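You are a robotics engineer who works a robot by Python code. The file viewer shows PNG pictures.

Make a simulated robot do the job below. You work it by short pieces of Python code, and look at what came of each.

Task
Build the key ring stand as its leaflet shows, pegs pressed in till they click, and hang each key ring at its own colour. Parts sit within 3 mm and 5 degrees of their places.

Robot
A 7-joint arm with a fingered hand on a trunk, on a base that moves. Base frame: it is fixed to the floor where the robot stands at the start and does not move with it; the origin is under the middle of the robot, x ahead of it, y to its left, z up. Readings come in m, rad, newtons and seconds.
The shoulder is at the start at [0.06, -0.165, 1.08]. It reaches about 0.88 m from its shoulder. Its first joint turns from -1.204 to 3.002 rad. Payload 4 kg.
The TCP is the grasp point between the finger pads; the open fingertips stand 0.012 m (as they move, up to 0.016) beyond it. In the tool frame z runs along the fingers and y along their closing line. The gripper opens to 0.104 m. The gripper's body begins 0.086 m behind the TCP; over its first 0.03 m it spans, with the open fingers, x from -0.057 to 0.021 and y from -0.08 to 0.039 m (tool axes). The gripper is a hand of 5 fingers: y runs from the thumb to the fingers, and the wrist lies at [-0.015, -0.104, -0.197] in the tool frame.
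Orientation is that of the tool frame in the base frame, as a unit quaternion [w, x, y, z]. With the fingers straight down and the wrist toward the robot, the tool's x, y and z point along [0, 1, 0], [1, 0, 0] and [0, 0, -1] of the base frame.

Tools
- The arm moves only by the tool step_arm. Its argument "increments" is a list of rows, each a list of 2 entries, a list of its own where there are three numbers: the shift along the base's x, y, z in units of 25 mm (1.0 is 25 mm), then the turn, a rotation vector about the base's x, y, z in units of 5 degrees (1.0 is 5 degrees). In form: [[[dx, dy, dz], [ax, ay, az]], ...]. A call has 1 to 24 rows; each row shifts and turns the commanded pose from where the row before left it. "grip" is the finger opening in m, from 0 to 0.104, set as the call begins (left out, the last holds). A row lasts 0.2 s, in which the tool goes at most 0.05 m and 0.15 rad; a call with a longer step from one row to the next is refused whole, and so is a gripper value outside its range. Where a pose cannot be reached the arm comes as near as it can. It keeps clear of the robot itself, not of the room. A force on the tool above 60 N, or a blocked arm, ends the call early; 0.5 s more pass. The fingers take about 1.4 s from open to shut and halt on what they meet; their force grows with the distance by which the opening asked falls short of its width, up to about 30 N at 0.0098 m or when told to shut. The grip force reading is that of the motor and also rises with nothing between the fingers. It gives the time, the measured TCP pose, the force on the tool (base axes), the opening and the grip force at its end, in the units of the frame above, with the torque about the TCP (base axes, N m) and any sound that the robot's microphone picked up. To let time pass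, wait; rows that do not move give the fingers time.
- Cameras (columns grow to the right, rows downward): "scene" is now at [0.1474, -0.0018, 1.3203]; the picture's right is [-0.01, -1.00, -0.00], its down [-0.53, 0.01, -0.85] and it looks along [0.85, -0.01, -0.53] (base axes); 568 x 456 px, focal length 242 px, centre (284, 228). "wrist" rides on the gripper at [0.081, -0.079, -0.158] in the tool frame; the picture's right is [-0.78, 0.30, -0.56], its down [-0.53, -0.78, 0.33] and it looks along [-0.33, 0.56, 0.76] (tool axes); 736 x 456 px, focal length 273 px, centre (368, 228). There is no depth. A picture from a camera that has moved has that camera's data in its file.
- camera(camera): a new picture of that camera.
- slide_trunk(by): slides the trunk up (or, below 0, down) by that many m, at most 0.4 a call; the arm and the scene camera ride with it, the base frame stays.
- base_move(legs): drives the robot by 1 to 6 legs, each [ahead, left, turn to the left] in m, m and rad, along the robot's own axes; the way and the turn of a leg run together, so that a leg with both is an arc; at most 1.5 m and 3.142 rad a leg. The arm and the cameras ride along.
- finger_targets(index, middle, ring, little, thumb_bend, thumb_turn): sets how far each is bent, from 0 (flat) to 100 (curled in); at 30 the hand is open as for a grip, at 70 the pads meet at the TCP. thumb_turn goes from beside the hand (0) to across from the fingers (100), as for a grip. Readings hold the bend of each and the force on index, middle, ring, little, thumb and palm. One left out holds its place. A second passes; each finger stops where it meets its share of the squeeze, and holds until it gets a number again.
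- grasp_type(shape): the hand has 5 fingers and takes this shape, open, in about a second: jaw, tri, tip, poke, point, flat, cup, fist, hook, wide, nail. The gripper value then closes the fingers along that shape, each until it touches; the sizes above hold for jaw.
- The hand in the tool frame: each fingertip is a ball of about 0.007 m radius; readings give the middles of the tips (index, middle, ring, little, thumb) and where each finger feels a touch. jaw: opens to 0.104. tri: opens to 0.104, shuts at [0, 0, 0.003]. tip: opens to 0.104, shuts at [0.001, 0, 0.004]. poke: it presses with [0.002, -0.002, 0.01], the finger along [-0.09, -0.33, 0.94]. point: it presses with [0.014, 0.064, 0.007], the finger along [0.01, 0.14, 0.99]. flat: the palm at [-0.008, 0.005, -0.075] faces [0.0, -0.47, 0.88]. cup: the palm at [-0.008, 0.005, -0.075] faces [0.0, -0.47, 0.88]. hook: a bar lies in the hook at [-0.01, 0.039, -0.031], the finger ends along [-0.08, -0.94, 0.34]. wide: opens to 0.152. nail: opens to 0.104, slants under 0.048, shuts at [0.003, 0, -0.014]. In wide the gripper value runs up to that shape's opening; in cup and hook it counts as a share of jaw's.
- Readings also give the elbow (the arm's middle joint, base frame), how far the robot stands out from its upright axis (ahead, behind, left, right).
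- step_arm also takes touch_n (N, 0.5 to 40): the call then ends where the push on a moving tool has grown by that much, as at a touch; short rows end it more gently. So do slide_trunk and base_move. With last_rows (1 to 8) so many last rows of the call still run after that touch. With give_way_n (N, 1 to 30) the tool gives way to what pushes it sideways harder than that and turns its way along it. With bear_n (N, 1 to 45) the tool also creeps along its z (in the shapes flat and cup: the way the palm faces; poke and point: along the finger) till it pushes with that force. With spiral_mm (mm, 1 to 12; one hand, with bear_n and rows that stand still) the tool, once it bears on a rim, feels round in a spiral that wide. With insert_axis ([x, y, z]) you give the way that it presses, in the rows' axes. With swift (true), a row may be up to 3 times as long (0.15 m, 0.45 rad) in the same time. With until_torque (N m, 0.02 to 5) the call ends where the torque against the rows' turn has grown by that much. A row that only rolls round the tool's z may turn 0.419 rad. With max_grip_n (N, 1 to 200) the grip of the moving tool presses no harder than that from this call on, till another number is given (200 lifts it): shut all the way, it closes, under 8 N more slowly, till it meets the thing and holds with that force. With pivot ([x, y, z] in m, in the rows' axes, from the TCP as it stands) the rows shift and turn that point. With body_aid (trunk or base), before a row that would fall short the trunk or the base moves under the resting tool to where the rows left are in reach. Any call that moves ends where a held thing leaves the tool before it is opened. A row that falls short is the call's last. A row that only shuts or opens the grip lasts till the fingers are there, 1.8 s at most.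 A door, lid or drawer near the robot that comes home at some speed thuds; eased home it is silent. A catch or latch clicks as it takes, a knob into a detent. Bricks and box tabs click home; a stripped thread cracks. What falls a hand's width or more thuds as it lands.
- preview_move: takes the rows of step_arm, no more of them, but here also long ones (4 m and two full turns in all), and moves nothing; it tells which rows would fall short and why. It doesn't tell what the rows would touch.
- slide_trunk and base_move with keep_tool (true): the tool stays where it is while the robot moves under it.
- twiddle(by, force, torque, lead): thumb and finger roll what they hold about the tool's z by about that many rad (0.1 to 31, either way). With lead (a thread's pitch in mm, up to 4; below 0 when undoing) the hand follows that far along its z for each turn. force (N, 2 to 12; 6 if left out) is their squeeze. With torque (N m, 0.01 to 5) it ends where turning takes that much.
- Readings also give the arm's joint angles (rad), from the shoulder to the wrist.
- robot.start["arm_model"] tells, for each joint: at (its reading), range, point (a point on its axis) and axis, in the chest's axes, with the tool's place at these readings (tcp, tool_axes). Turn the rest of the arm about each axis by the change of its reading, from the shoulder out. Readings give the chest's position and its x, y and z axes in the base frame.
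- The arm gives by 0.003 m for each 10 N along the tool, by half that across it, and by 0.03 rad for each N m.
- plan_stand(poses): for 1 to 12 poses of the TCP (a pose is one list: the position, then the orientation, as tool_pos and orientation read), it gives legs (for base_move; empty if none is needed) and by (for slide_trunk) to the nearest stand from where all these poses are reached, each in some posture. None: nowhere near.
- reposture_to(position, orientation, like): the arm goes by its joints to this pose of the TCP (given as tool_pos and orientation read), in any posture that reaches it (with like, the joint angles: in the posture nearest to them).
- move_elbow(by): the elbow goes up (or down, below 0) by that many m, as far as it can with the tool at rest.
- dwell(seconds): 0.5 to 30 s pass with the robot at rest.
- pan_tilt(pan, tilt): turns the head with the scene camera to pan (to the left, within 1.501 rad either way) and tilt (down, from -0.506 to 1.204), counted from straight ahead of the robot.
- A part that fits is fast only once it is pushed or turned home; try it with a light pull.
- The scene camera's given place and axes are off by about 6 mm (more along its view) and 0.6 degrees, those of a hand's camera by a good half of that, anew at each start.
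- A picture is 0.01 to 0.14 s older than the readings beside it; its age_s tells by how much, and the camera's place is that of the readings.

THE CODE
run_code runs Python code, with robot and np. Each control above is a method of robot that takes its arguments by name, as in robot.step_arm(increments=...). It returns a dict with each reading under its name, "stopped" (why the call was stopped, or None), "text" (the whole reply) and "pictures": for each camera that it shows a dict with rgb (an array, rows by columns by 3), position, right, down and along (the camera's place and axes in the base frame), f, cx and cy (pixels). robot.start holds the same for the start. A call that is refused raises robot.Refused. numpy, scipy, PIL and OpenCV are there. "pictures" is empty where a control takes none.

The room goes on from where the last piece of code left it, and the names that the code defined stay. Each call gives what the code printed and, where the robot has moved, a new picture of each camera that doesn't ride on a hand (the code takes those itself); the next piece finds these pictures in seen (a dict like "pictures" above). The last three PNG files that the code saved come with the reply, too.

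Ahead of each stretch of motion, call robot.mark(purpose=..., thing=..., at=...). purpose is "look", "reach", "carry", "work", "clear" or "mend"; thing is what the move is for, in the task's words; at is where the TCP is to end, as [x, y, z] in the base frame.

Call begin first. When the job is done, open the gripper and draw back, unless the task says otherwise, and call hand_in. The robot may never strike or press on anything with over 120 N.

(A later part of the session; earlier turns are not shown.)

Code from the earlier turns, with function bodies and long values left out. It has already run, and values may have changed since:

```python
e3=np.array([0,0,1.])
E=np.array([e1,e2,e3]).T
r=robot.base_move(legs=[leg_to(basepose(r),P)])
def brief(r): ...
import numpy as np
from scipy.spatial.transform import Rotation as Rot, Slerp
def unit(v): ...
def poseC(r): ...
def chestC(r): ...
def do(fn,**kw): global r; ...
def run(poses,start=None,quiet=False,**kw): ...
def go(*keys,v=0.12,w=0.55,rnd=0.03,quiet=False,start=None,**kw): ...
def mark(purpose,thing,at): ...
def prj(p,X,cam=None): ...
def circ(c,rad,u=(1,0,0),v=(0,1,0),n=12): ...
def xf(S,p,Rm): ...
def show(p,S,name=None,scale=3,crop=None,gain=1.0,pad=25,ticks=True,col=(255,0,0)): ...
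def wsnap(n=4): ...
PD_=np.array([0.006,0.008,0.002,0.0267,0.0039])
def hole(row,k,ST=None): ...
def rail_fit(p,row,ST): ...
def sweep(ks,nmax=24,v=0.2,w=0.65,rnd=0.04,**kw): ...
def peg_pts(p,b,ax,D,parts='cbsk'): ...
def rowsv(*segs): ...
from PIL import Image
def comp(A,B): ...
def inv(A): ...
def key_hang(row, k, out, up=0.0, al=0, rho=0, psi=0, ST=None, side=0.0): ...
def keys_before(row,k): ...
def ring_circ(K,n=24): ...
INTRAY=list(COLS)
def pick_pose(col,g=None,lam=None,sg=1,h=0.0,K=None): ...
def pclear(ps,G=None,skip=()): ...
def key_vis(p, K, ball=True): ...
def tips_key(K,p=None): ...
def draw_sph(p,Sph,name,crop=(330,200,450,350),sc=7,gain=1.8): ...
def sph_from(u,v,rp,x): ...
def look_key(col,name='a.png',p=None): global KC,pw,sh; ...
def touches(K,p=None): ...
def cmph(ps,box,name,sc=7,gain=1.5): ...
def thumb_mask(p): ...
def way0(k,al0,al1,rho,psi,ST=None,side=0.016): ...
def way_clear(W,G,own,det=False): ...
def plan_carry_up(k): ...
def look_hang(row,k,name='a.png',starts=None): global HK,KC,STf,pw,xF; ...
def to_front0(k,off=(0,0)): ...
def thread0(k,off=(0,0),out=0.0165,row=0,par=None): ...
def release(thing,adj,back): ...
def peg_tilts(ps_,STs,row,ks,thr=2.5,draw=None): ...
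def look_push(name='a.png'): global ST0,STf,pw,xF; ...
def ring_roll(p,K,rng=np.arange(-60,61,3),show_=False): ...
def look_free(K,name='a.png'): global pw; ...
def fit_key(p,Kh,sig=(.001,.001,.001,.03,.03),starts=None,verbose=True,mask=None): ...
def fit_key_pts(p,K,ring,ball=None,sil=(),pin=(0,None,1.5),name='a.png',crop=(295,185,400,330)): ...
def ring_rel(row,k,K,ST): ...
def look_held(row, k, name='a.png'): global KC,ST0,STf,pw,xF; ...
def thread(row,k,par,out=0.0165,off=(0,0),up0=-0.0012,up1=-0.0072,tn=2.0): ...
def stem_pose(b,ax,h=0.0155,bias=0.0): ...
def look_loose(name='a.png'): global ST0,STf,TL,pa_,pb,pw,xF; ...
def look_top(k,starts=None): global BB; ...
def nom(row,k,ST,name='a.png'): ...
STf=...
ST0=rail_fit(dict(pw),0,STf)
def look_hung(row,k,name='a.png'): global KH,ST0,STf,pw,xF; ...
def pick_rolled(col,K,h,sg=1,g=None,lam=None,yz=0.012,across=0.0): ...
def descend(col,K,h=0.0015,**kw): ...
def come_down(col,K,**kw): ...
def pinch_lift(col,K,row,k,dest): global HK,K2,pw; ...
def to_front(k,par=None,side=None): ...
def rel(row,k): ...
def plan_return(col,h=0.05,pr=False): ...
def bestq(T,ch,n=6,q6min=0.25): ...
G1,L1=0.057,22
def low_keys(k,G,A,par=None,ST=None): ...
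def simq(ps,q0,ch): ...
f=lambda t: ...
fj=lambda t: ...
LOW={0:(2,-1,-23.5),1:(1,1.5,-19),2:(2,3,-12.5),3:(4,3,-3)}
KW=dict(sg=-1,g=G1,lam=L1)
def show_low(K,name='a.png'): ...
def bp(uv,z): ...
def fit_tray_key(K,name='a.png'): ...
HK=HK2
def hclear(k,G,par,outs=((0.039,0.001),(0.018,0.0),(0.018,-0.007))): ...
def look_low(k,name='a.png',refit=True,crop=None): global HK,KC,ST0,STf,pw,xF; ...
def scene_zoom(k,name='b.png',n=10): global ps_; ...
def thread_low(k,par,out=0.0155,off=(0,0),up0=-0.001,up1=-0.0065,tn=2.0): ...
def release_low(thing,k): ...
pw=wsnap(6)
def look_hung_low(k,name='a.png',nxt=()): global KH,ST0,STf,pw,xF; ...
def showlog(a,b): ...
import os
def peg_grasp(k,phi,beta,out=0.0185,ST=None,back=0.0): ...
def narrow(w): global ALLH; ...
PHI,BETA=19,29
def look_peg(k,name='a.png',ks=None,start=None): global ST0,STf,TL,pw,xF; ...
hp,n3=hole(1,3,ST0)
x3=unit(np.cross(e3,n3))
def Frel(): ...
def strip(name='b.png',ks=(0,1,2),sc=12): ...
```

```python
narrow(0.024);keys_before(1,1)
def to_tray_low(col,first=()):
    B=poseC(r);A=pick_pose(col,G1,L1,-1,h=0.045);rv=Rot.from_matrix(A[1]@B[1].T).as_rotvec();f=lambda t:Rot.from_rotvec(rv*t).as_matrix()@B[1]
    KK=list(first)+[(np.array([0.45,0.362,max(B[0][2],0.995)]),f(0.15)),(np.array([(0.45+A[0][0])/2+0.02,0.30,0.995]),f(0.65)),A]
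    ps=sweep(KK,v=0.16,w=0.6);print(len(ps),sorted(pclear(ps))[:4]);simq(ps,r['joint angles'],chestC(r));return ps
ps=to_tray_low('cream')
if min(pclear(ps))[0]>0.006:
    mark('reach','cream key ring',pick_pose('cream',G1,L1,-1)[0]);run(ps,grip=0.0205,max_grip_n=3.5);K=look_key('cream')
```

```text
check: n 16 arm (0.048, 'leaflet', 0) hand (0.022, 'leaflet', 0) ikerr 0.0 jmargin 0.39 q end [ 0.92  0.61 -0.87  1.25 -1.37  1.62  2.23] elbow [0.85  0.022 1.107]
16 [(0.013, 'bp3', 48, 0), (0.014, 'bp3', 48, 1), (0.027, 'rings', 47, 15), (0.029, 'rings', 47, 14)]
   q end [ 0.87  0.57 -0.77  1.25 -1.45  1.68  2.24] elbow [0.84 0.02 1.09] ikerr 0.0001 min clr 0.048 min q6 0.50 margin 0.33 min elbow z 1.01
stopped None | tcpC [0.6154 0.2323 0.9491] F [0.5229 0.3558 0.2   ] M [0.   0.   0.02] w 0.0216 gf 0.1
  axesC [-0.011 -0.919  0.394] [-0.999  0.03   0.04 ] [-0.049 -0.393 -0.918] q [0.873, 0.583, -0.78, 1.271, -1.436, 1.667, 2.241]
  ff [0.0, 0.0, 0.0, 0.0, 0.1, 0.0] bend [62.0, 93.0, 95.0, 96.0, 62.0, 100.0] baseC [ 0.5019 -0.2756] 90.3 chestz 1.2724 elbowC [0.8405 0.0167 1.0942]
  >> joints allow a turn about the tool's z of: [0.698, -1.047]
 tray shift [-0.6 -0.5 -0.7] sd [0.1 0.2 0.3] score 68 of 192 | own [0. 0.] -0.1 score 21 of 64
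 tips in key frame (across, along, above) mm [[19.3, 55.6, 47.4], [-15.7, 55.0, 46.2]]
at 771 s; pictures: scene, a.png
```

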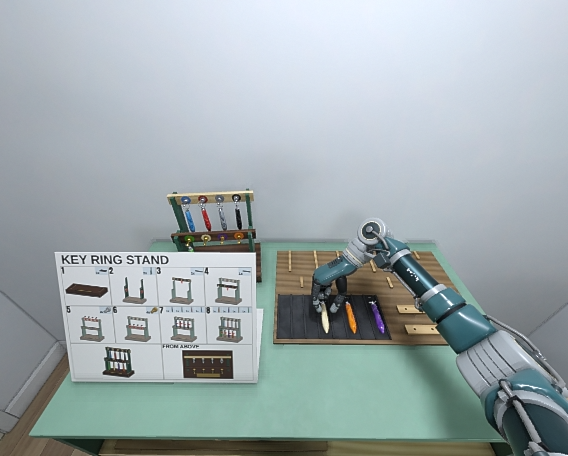

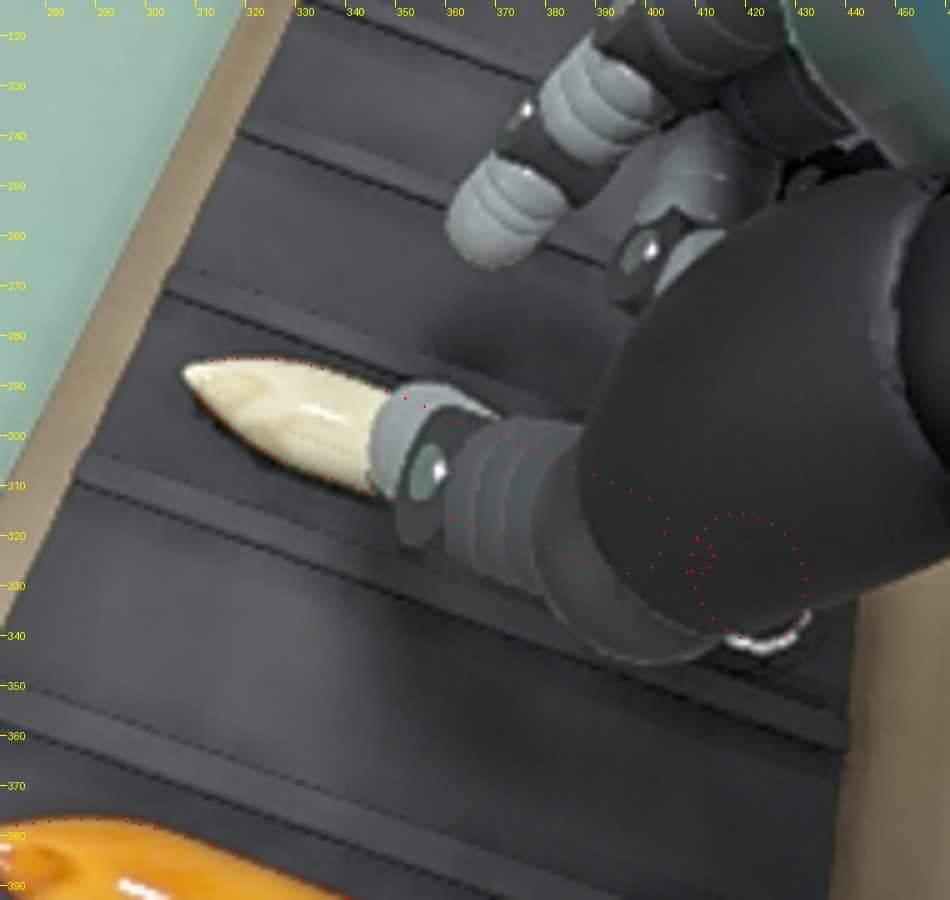

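```python
def slide_down(col,K):
    T0=pick_rolled(col,K,0.0,**KW);P=lambda dx,h:(T0[0]+np.array([dx,0,h]),T0[1])
    go(P(-0.001,0.0065),P(-0.0078,0.0052),P(-0.0078,0.0008),start=pw['tool'],v=0.025,w=0.2,rnd=0.0012,quiet=True,touch_n=2.2);brief(r)
def come_down_low(col,K):
    T=pick_rolled(col,K,0.014,**KW)
    go((T[0]+e3*0.012,T[1]),T,start=pw['tool'],v=0.07,w=0.3,quiet=True)
    K1=look_key(col);Km=((K[0]+K1[0]*2)/3,K[1]);print(' look diff',((K1[0]-K[0])*1000).round(1));tips_key(Km);return Km
K=come_down_low('cream',K)
Tt=pw['tips'][[0,4]]@pw['tool'][1].T+pw['tool'][0];ac=((Tt-K[0])@K[1])[:,0]
if abs(ac.mean()-0.0015)<0.0025:
    slide_down('cream',K);pw=wsnap(4);tips_key(K);touches(K);K2=fit_tray_key(K)
```

```text
tray shift [ 0.2 -0.1 -0.8] sd [0.1 0.1 0.2] score 73 of 192 | own [0.1 0. ] -0.2 score 26 of 64
 tips in key frame (across, along, above) mm [[18.5, 57.2, 14.1], [-16.5, 56.7, 13.9]]
 look diff [ 0.9  0.4 -0.1]
 tips in key frame (across, along, above) mm [[18.3, 57.0, 14.0], [-16.7, 56.6, 13.8]]
stopped None | tcpC [0.6068 0.229  0.9046] F [-0.5773 -0.1634 -0.6   ] M [ 0.0027 -0.0096  0.    ] w 0.0219 gf 0.0
  axesC [-0.034 -0.916  0.4  ] [-0.999  0.041  0.009] [-0.025 -0.399 -0.917] q [0.834, 0.552, -0.824, 1.216, -1.489, 1.606, 2.199]
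  ff [0.0, 0.1, 0.0, 0.0, 0.5, 0.0] bend [62.0, 93.0, 95.0, 96.0, 62.0, 100.0] baseC [ 0.5018 -0.2756] 90.3 chestz 1.2724 elbowC [0.8319 0.013  1.0801]
  >> touch: [-, -, -, -, [-0.0057, -0.02, 0.0107]] | joints allow a turn about the tool's z of: [0.698, -0.873]
 tips in key frame (across, along, above) mm [[27.6, 57.0, 1.2], [-7.4, 56.8, 1.1]]
   thumb touch in key frame [-9.3 54.8 -7.5] F 0.5
 own [-7.3  0.9] -5.8 score 25
 tips in key frame (across, along, above) mm [[19.0, 59.8, 1.2], [-15.9, 56.1, 1.1]]
at 774 s; pictures: scene, a.png
```

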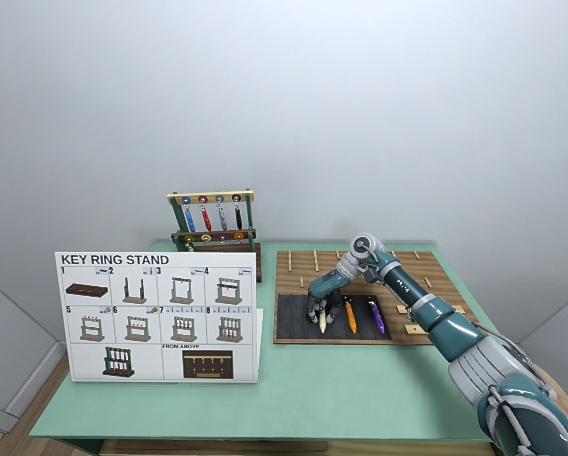

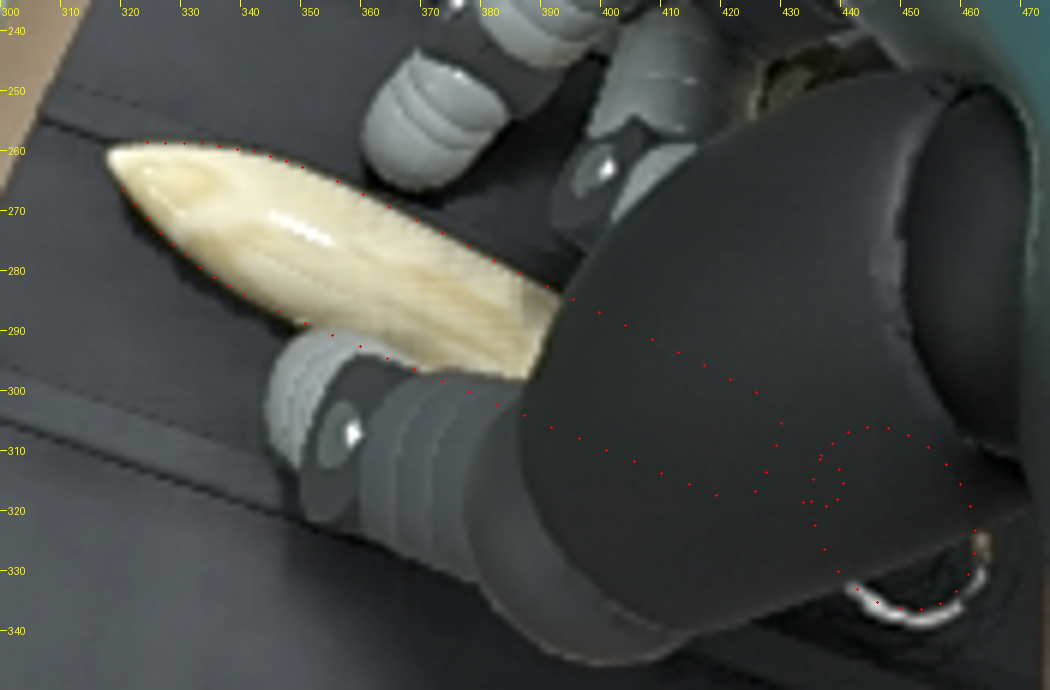

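```python
def pinch_lift_low(col,k,K):
    global HK,pw,K2
    do('step_arm',increments=rowsv((np.zeros(3),2)),grip=0.0,max_grip_n=3.5);print(' closed',r['stopped'],r['width'],r['finger forces'],r.get('touch'))
    pw=wsnap(4);K3=fit_tray_key(K,'b.png');touches(K3);HK=comp(inv(pw['tool']),K3)
    t=r.get('touch')
    if not t or t[0] is None or t[4] is None or abs(t[0][1]-t[4][1])<0.0138: return False
    mark('carry',col+' key ring',comp(key_hang(1,k,0.0165,-0.0072,*LOW[k]),inv(HK))[0])
    do('step_arm',increments=rowsv((e3*0.004,1),(e3*0.016,2)),grip=0.0,max_grip_n=3.5);brief(r)
    pw=wsnap(6);K2,HK,S=fit_key(pw,HK,sig=(.0007,.0007,.0007,.015,.03));tips_key(K2);touches(K2);show_low(K2);return True
pinch_lift_low('cream',1,K2)
```

```text
closed None 0.0132 [4.9, 0.0, 0.1, 0.0, 3.3, 0.1] [[0.0002, 0.009, 0.006], None, None, None, [0.0008, -0.0075, 0.0034]]
 own [-2.4  0. ] 3.4 score 26
 tips in key frame (across, along, above) mm [[13.5, 58.2, 1.6], [-13.8, 57.1, 1.8]]
   index touch in key frame [ 9.3 58.6 -0.6] F 4.9
   thumb touch in key frame [-7.3 58.2  1.9] F 3.3
stopped None | tcpC [0.608  0.2266 0.9228] F [-0.5356  0.0563  0.3   ] M [ 0.0027 -0.0096  0.01  ] w 0.0119 gf 2.9
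  axesC [-0.037 -0.916  0.4  ] [-0.999  0.044  0.009] [-0.026 -0.399 -0.917] q [0.85, 0.569, -0.815, 1.258, -1.473, 1.625, 2.241]
  ff [3.2, 0.0, 0.0, 0.0, 3.1, 0.1] bend [65.0, 97.0, 98.0, 99.0, 64.0, 100.0] baseC [ 0.5019 -0.2756] 90.3 chestz 1.2724 elbowC [0.8379 0.0147 1.0851]
  >> touch: [[0.0011, 0.0075, 0.004], -, -, -, [-0.0004, -0.0083, 0.0032]] | joints allow a turn about the tool's z of: [0.698, -1.047]
 key change [-0.2 -0.1 -0. ] [ 0.  -1.9] score 24 of 64 | pinch in key [-1.2 58.   1.5] t in tool [0.926 0.034 0.376]
 tips in key frame (across, along, above) mm [[13.6, 58.7, 1.6], [-13.5, 56.8, 1.8]]
   index touch in key frame [ 7.9 59.   1.6] F 3.2
   thumb touch in key frame [-7.8 56.8  1.6] F 3.1
at 777 s; pictures: scene, b.png, a.png
```

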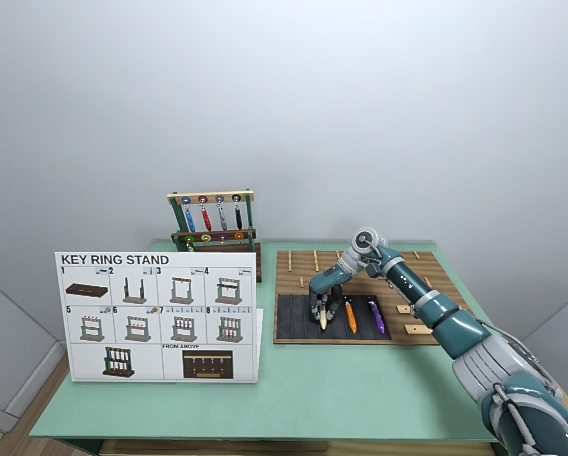

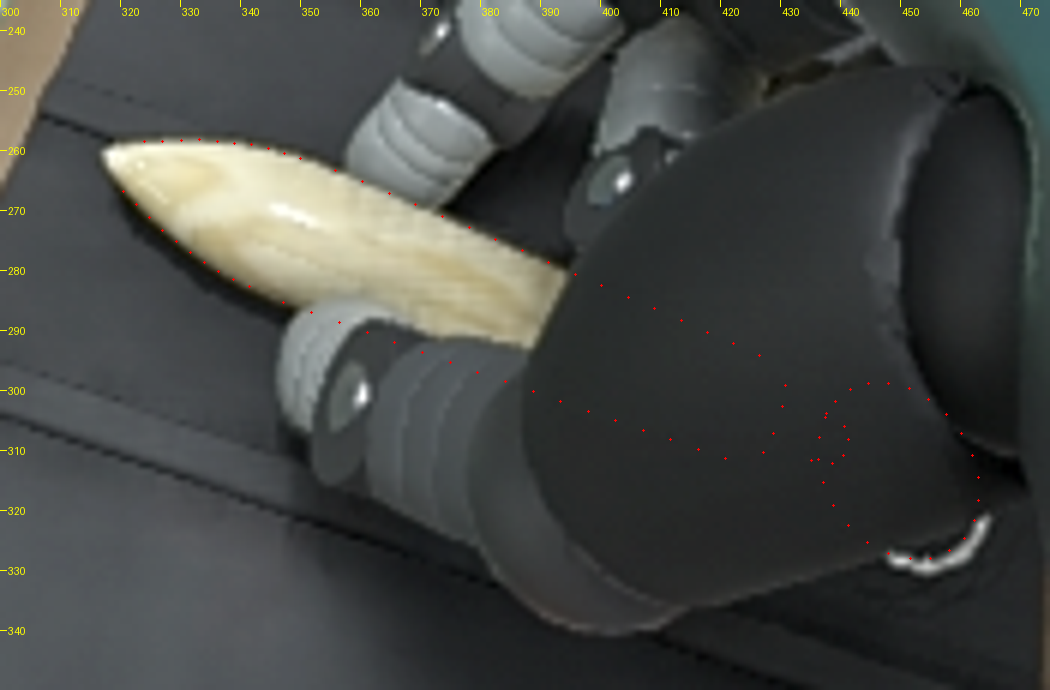

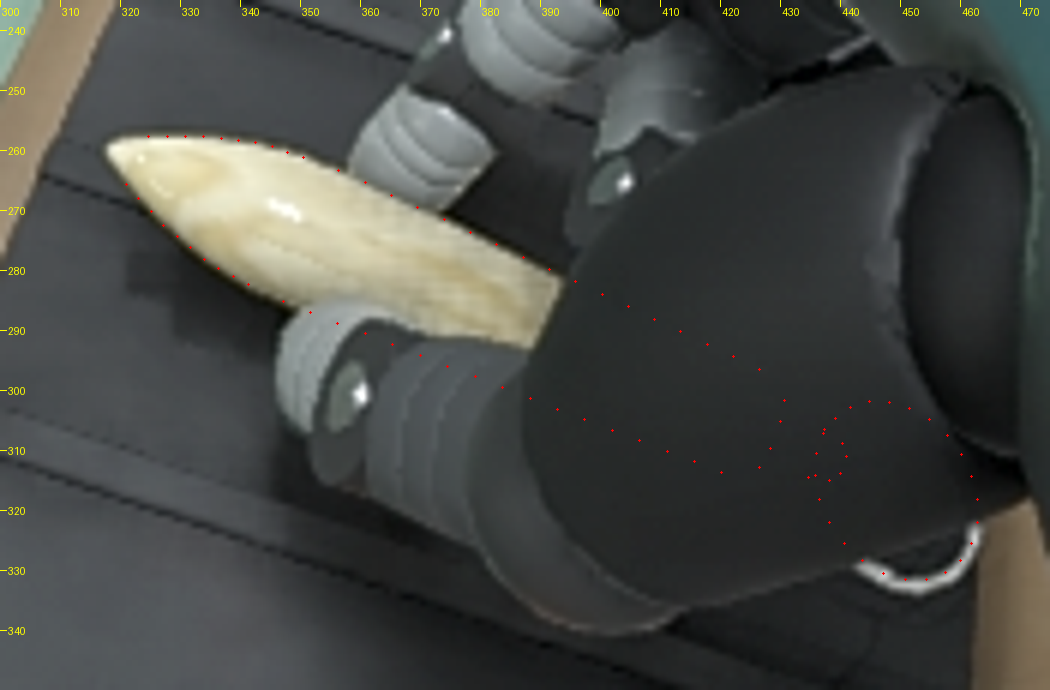

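```python
INTRAY.remove('cream');keys_before(1,1);G=inv(HK)
def search_low(k,psis,als=(0,2,4),rhos=(-4,-2,0,2,4,6)):
    for psi in psis:
        res=[]
        for al in als:
            for rho in rhos:
                Ts=[comp(key_hang(1,k,o,u,al*a,rho,psi),G) for o,u,a in ((0.040,0.0,1),(0.017,0.0,0.5),(0.016,-0.008,0.25))]
                res.append((min(pclear(Ts)),al,rho))
        res.sort(key=lambda x:-(x[0][0]-0.0003*abs(x[2])-0.0002*x[1]));print(psi,res[:3])
search_low(1,(-16,-18,-20,-22))
```

```text
-16 [((-0.006, 'leaflet', 0, 0), 0, 6), ((-0.008, 'leaflet', 0, 0), 0, 4), ((-0.008, 'leaflet', 0, 0), 2, 6)]
-18 [((-0.001, 'leaflet', 0, 0), 0, 6), ((-0.003, 'leaflet', 0, 0), 0, 4), ((-0.003, 'leaflet', 0, 0), 2, 6)]
-20 [((0.004, 'leaflet', 0, 0), 0, 6), ((0.002, 'leaflet', 0, 0), 0, 4), ((0.002, 'leaflet', 0, 0), 2, 6)]
-22 [((0.009, 'key10', 48, 1), 0, 6), ((0.008, 'leaflet', 0, 0), 0, 4), ((0.008, 'leaflet', 0, 0), 2, 6)]
at 777 s; pictures: none, as the robot has not moved
```

```python
LOW[1]=(1,3,-23.5)
def carry_low(k,stop_side=0.03):
    A=poseC(r);al,rho,psi=LOW[k];kh=lambda out,up,sd,ps_,al_=al:comp(key_hang(1,k,out,up,al_,rho,ps_,None,sd),G)
    sdR=0.048*(3-k)+0.075
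    KK=[(A[0]+[0,0,0.02],A[1]),kh(0.056,0.022,sdR,min(psi*0.7-2,-6),al+14)]
    if sdR-0.075>stop_side+0.02: KK.append(kh(0.047,0.006,sdR-0.075,psi))
    KK.append(kh(0.045,0.003,stop_side,psi))
    ps=sweep(KK,v=0.15,w=0.55);c=sorted(pclear(ps[2:],G));print(len(ps),c[:4]);simq(ps,r['joint angles'],chestC(r));return ps,c[0][0]
ps,c=carry_low(1)
Th=comp(key_hang(1,1,0.040,0,*LOW[1]),G);simq(ps+[Th],r['joint angles'],chestC(r));print(pclear([Th],G))
if c>0.006:
    run(ps);look_low(1,refit=False);scene_zoom(1)
```

```text
check: n 21 arm (0.028, 'leaflet', 20) hand (0.018, 'leaflet', 20) ikerr 0.0 jmargin 0.39 q end [ 0.75  0.15 -0.88  1.28 -1.74  0.61  1.04] elbow [0.703 0.026 1.033]
21 [(0.013, 'fob-bp2', -1, 16), (0.015, 'fob-bp2', -1, 17), (0.016, 'fob-bp3', -1, 14), (0.017, 'fob-bp3', -1, 15)]
   q end [ 0.71  0.12 -0.81  1.28 -1.79  0.66  1.02] elbow [0.69 0.02 1.02] ikerr 0.0001 min clr 0.028 min q6 0.66 margin 0.38 min elbow z 1.02
   q end [ 0.74  0.04 -0.83  1.21 -1.81  0.63  1.02] elbow [0.67 0.02 1.03] ikerr 0.0001 min clr 0.01 min q6 0.63 margin 0.38 min elbow z 1.02
[(0.01, 'leaflet', 0, 0)]
stopped None | tcpC [0.308  0.3655 0.9696] F [-0.0526  0.9205 -0.8   ] M [-0.0358 -0.0205 -0.01  ] w 0.0119 gf 2.9
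  axesC [ 0.178 -0.353 -0.918] [-0.871 -0.49   0.019] [-0.457  0.797 -0.395] q [0.719, 0.115, -0.812, 1.285, -1.791, 0.658, 1.028]
  ff [3.1, 0.0, 0.0, 0.1, 3.2, 0.0] bend [65.0, 97.0, 98.0, 99.0, 64.0, 100.0] baseC [ 0.5018 -0.2756] 90.3 chestz 1.2717 elbowC [0.6882 0.0203 1.0267]
  >> touch: [[0.0009, 0.0076, 0.0043], -, -, -, [-0.0007, -0.0086, 0.0025]] | joints allow a turn about the tool's z of: [1.047, -3.665]
 base shift [-0.9  0.1  1.5] yaw -0.04 sway 0.19 rock L,R [-0.25  0.05] score 100
 ring centre vs hole (right,up,out) mm [26.9  4.3 41.7] fob dir [-0.041 -0.998  0.042] normal [0.4  0.02 0.92]
at 781 s; pictures: scene, a.png, b.png
```

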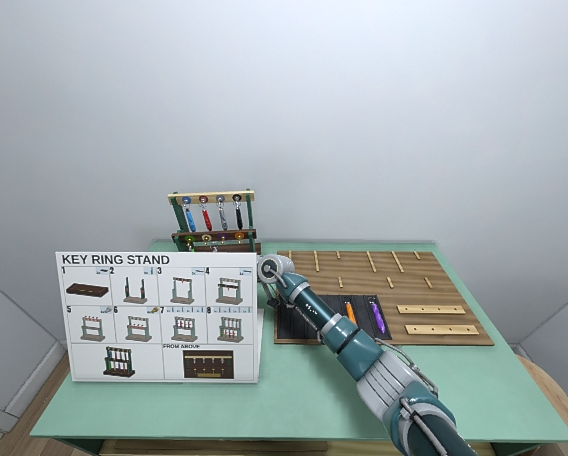

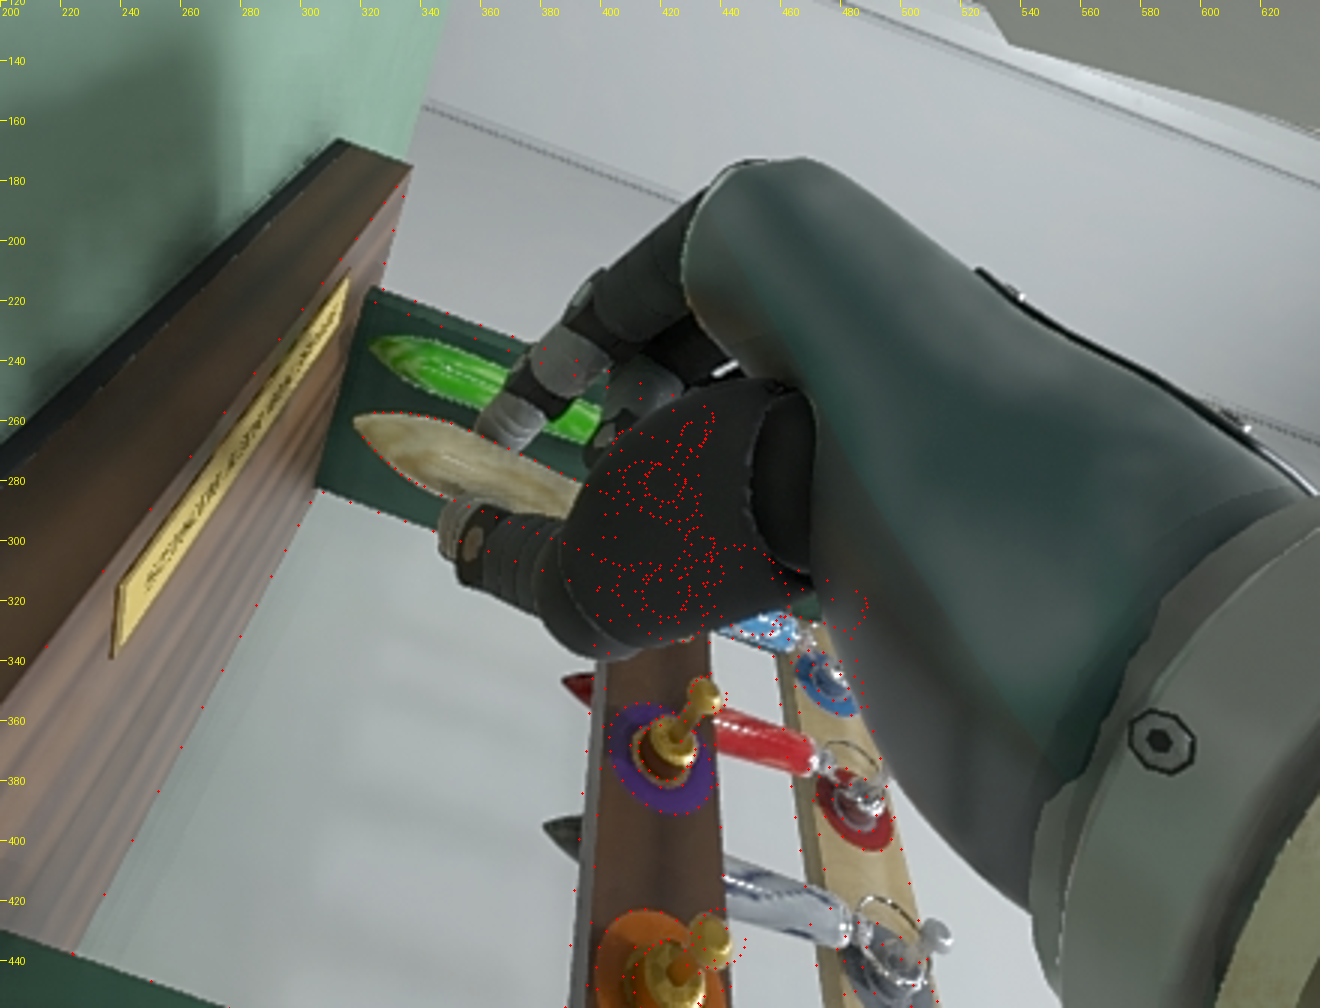

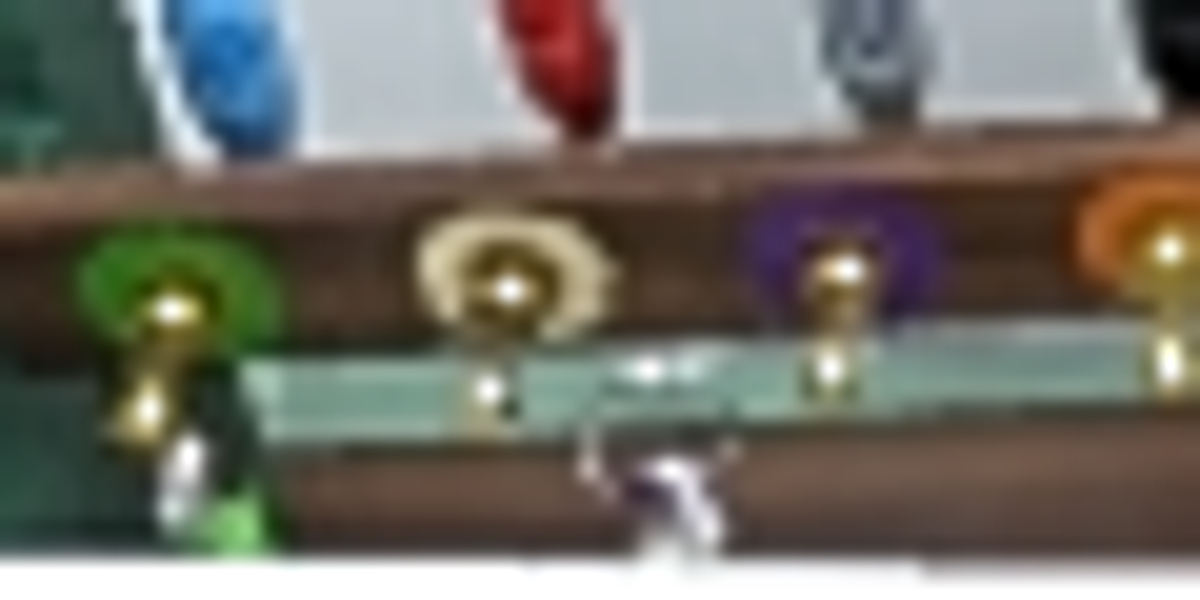

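```python
pw=wsnap(10);q=dict(pw)
STa=rail_fit(q,1,STf);STb=rail_fit(dict(pw),0,STf)
peg_tilts([pw],[STa],1,[2,3]);peg_tilts([pw],[STb],0,[1,2])
def strip2(items,name='a.png',sc=10,gain=1.4,half=(24,26)):
    ims=[]
    for row,j,ST in items:
        hp,n=hole(row,j,ST);Rr=ST[3+row][1][1];c=prj(pw,hp+n*0.012)[0]
        cx,cy=int(np.clip(c[0],half[0],736-half[0])),int(np.clip(c[1],half[1],456-half[1]))
        show(pw,np.r_[peg_pts(pw,hp,n,PD_),xf(circ([0,0,0],0.0135,n=20),hp,Rr)],'t.png',scale=sc,crop=(cx-half[0],cy-half[1],cx+half[0],cy+half[1]),gain=gain);ims.append(Image.open('t.png').copy())
    nc=min(len(ims),4) if len(ims)!=4 else 2;w,h=ims[0].size;W_=Image.new('RGB',(w*nc,h*((len(ims)+nc-1)//nc)))
    for i,im_ in enumerate(ims): W_.paste(im_,((i%nc)*w,(i//nc)*h))
    W_.save(name);os.remove('t.png')
strip2([(1,2,STa),(1,3,STa),(0,1,STb),(0,2,STb)])
```

```text
fit med|res| px [(0.28, 48)]
 change [-0.2  0.3  0.2] mm [ 0.17  0.14 -0.  ] deg  sd [0.6 0.8 0.4] [0.33 0.2  0.32]
fit med|res| px [(0.36, 61)]
 change [-0.  0. -0.] mm [ 0.16  0.   -0.03] deg  sd [0.8 1.  0.7] [0.33 0.23 0.26]
1 2 tilt right,up deg [ 0.7 -2.2] sd [1.1 0.8] base [-0.1  0.1  0.2] score 35 of 53
1 3 tilt right,up deg [ 2.9 -4.2] sd [0.8 0.7] base [-0.  -0.1 -0.1] score 22 of 53
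0 1 tilt right,up deg [ 2.3 -2.1] sd [5.1 5.1] base [0. 0. 0.] score 22 of 53
0 2 tilt right,up deg [-0.9 -3.6] sd [0.9 1.1] base [-0.   0.   0.1] score 30 of 53
at 781 s; pictures: a.png
```

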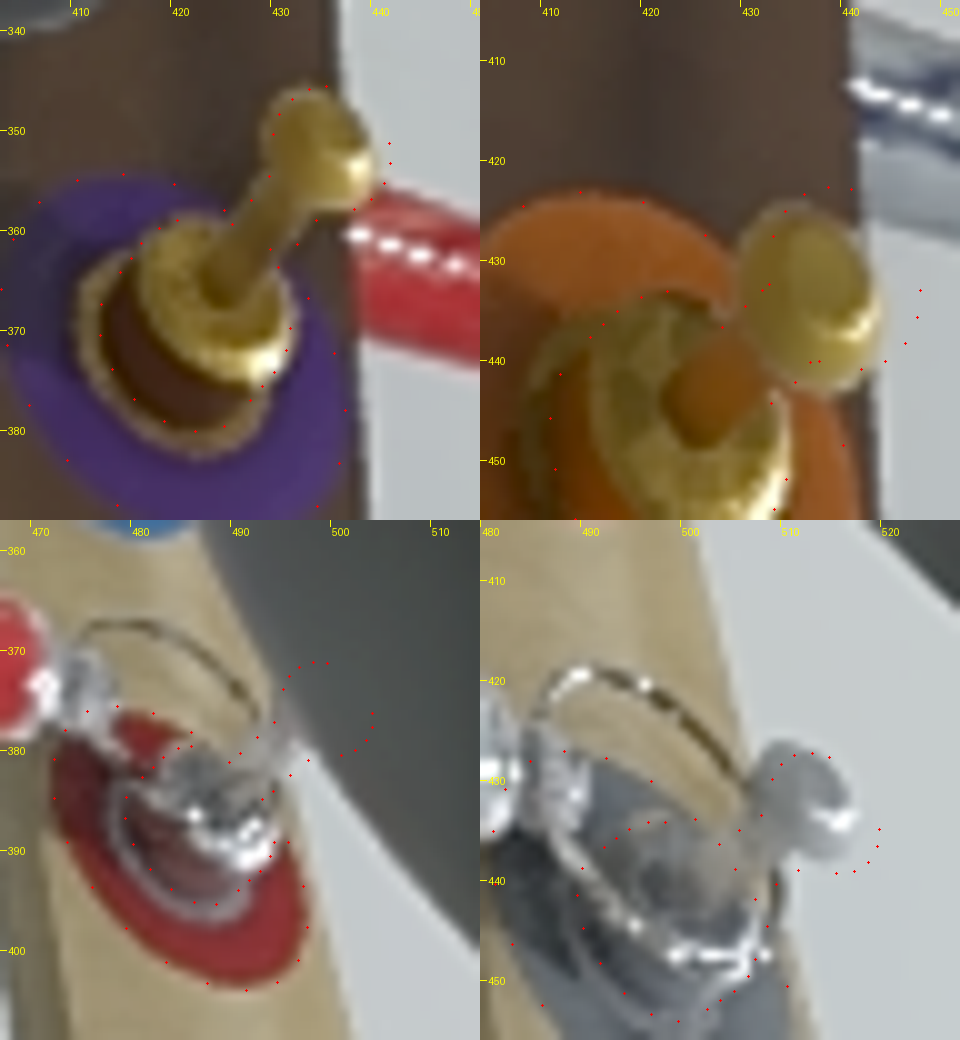

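```python
def front_low(k):
    G=inv(HK);Ts=[comp(key_hang(1,k,0.040,-0.0005,*LOW[k],STf,0.0),G)]
    go(*Ts,start=pw['tool'],v=0.05,w=0.3,quiet=True);brief(r)
    look_low(k,refit=False,crop=(290,230,520,420));scene_zoom(k)
front_low(1)
```

```text
stopped None | tcpC [0.2804 0.3661 0.9659] F [ 0.5337 -0.7843 -0.1   ] M [ 0.0454  0.0232 -0.03  ] w 0.0119 gf 3.1
  axesC [ 0.176 -0.345 -0.922] [-0.872 -0.49   0.017] [-0.457  0.801 -0.387] q [0.731, 0.054, -0.833, 1.223, -1.812, 0.625, 1.018]
  ff [3.1, 0.0, 0.0, 0.0, 3.2, 0.0] bend [65.0, 97.0, 98.0, 99.0, 64.0, 100.0] baseC [ 0.5019 -0.2756] 90.3 chestz 1.2717 elbowC [0.67   0.0223 1.0291]
  >> touch: [[0.0013, 0.007, 0.0041], -, -, -, [-0.0001, -0.0084, 0.0032]] | joints allow a turn about the tool's z of: [0.873, -3.665]
 base shift [-1.8  0.1  1.5] yaw 0.01 sway 0.26 rock L,R [-0.31  0.06] score 78
 ring centre vs hole (right,up,out) mm [ 0.9 -0.5 40.2] fob dir [-0.043 -0.999  0.034] normal [0.4  0.01 0.92]
at 783 s; pictures: scene, a.png, b.png
```

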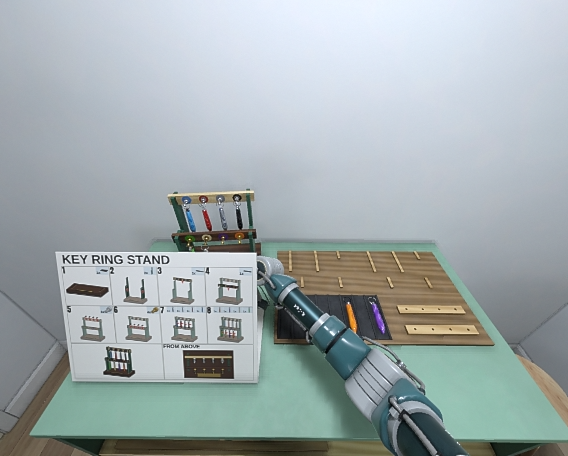

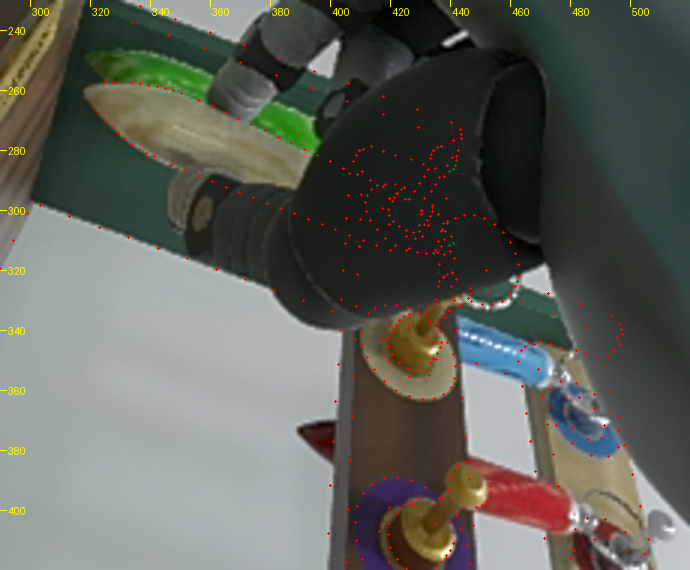

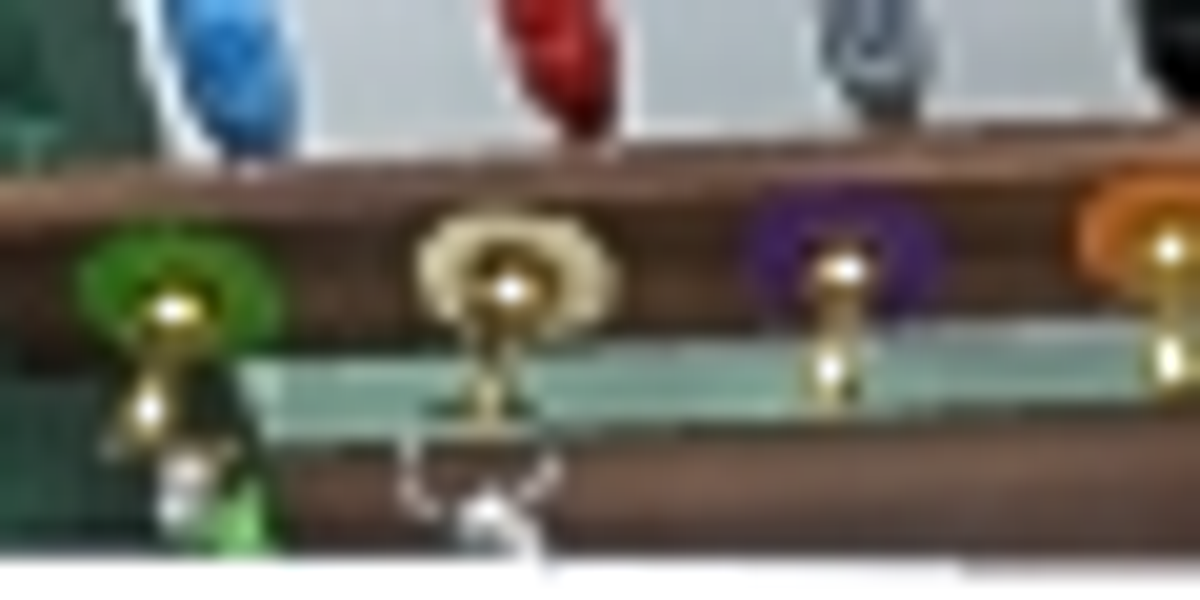

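```python
thread_low(1,(1,2,-22.5),out=0.016,up1=-0.0066)
```

```text
[(0.009, 'fob-bp1', -1, 1), (0.01, 'fob-bp1', -1, 0)]
stopped None | tcpC [0.2798 0.3901 0.9607] F [ 0.6844 -0.9495  0.    ] M [-0.0165 -0.0151  0.02  ] w 0.0126 gf 2.4
  axesC [ 0.189 -0.333 -0.924] [-0.875 -0.483 -0.005] [-0.445  0.81  -0.383] q [0.775, 0.01, -0.813, 1.096, -1.751, 0.625, 0.906]
  ff [3.4, 0.0, 0.1, 0.1, 3.6, 0.0] bend [66.0, 97.0, 98.0, 99.0, 64.0, 100.0] baseC [ 0.5019 -0.2756] 90.3 chestz 1.2717 elbowC [0.6553 0.0325 1.0368]
  >> touch: [[0.0016, 0.0075, 0.0044], -, -, -, [0.0004, -0.0087, 0.0023]] | joints allow a turn about the tool's z of: [0.873, -3.665]
 base shift [-0.7  1.2 -0.1] yaw 0.03 sway 0.43 rock L,R [-0.28 -0.04] score 69
 ring centre vs hole (right,up,out) mm [-0.1 -4.8 17.1] fob dir [-0.023 -0.999  0.023] normal [0.39 0.01 0.92]
at 785 s; pictures: scene, a.png, b.png
```

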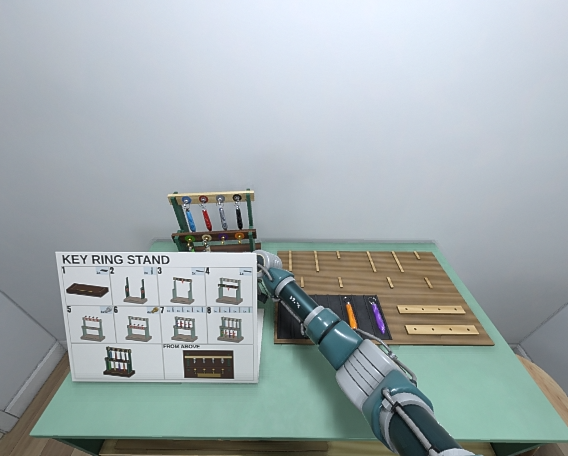

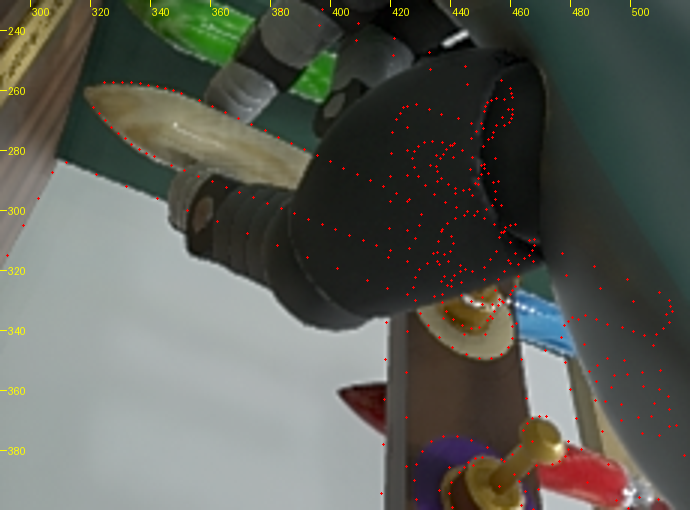

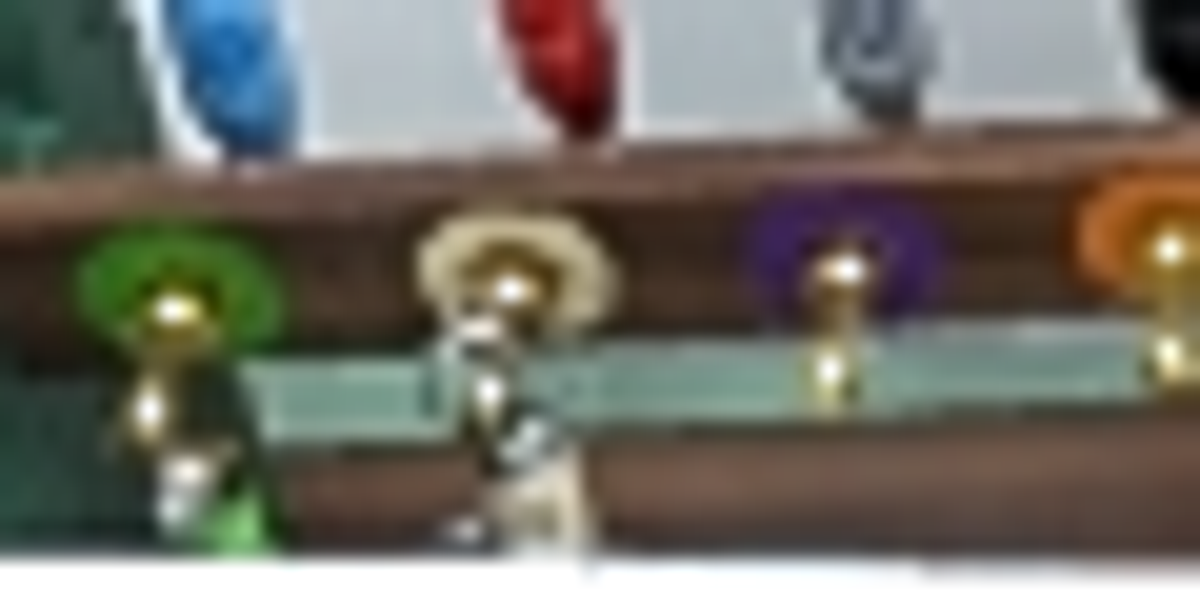

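```python
do('step_arm',increments=rowsv((-e3*0.0024,1)))
release_low('cream key ring',1)
look_hung_low(1,nxt=(2,3));scene_zoom(1)
```

```text
stopped None | tcpC [0.2993 0.37   0.9614] F [-0.4267 -0.3286  0.6   ] M [-0.0274  0.0234  0.03  ] w 0.0245 gf 0.1
  axesC [ 0.19  -0.332 -0.924] [-0.876 -0.482 -0.007] [-0.443  0.811 -0.383] q [0.723, 0.089, -0.829, 1.243, -1.805, 0.627, 1.0]
  ff [0.0, 0.0, 0.0, 0.0, 0.1, 0.0] bend [59.0, 93.0, 95.0, 96.0, 61.0, 100.0] baseC [ 0.5019 -0.2756] 90.3 chestz 1.2717 elbowC [0.6802 0.0207 1.0268]
  >> joints allow a turn about the tool's z of: [1.047, -3.665]
 base shift [0.1 0.7 0.4] yaw -0.17 sway 0.05 rock L,R [-0.06  0.13] score 87
 key change [0.3 0.8 0.6] [0. 0.] score 12 of 64 | pinch in key [-17.6  54.4  24. ] t in tool [0.924 0.003 0.382]
 ring centre vs hole (right,up,out) mm [-0.3 -8.6 17.1] fob dir [ 0. -1.  0.] normal [-0.  0.  1.]
fit med|res| px [(0.26, 43)]
 change [ 0.   0.  -0.1] mm [0.17 0.09 0.02] deg  sd [0.6 0.7 0.4] [0.33 0.21 0.3 ]
1 2 tilt right,up deg [ 1.8 -2.8] sd [1.2 0.9] base [-0.   0.   0.1] score 34 of 53
1 3 tilt right,up deg [ 0.1 -2.9] sd [1.1 1.3] base [0. 0. 0.] score 7 of 53
at 788 s; pictures: scene, a.png, b.png
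```

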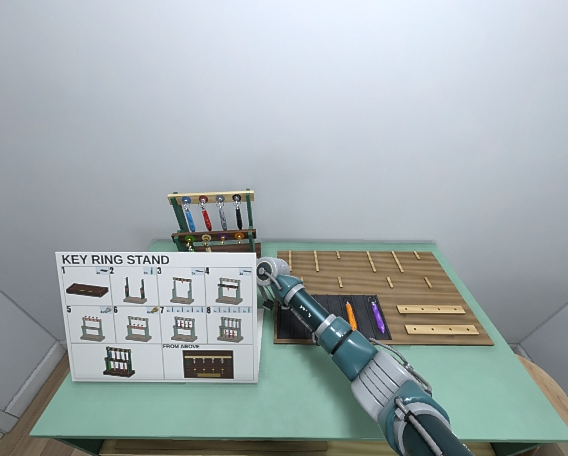

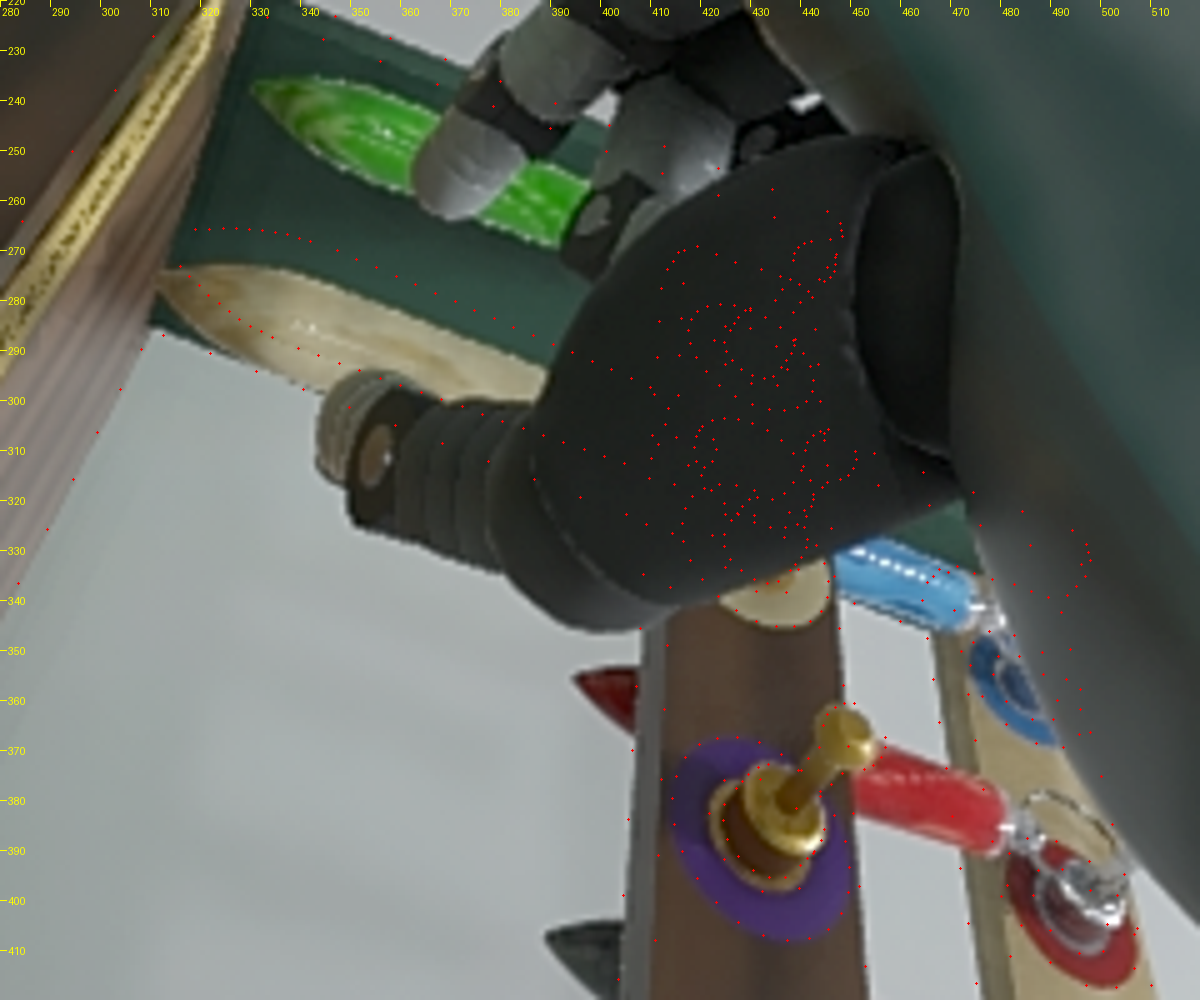

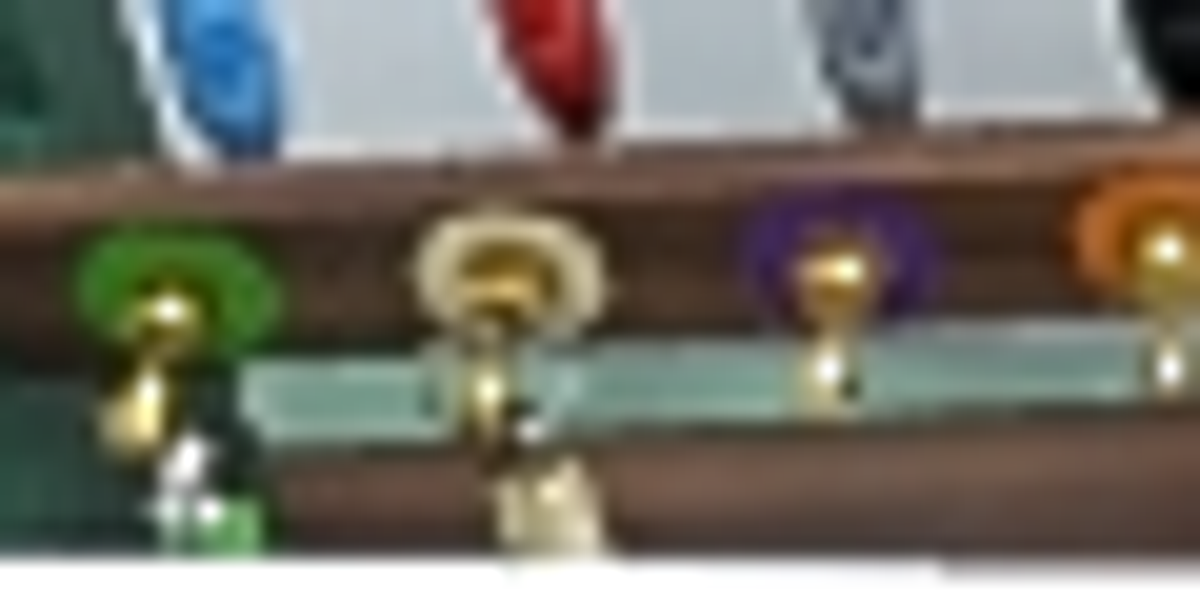

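```python
ims=[]
for i in range(6):
    p_=robot.camera(camera='wrist');ims.append(p_['pictures']['wrist']['rgb'][255:310,295:400]);print(p_.get('t'),end=' ')
Image.fromarray(np.vstack([np.hstack(ims[:3]),np.hstack(ims[3:])])).resize((1260,440),Image.BICUBIC).save('c.png')
pw=wsnap(6)
for o,u in ((0.006,-0.004),(0.009,-0.007),(0.012,-0.008)):
    K0=key_hang(1,1,o,u,0,0,0,ST0);KH,H2,S=fit_key(pw,comp(inv(pw['tool']),K0),sig=(.001,.003,.003,.02,.02));ring_rel(1,1,KH,ST0)
show(pw,np.r_[S,ring_circ(KH)],'a.png',scale=6,crop=(290,240,470,360),gain=1.4)
scene_zoom(1,n=30)
```

```text
None None None None None None  key change [0.8 4.9 3.4] [-1.4  1.4] score 20 of 64 | pinch in key [-18.3  53.8  31.6] t in tool [ 0.919 -0.029  0.393]
 ring centre vs hole (right,up,out) mm [-2.5 -9.  11.1] fob dir [ 0.025 -0.999 -0.024] normal [ 0.   -0.02  1.  ]
 key change [0.1 1.8 1.4] [-0.8  2.5] score 22 of 64 | pinch in key [-17.5  54.6  30.7] t in tool [ 0.925 -0.042  0.377]
 ring centre vs hole (right,up,out) mm [-3.  -8.8 11.3] fob dir [ 0.044 -0.999 -0.013] normal [ 0.   -0.01  1.  ]
 key change [-0.4  0.9 -1.1] [-2.5  0.8] score 22 of 64 | pinch in key [-17.   53.   30.1] t in tool [ 0.91  -0.027  0.413]
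 ring centre vs hole (right,up,out) mm [-0.6 -8.9 13.8] fob dir [ 0.014 -0.999 -0.044] normal [ 0.   -0.04  1.  ]
at 788 s; pictures: c.png, a.png, b.png
```

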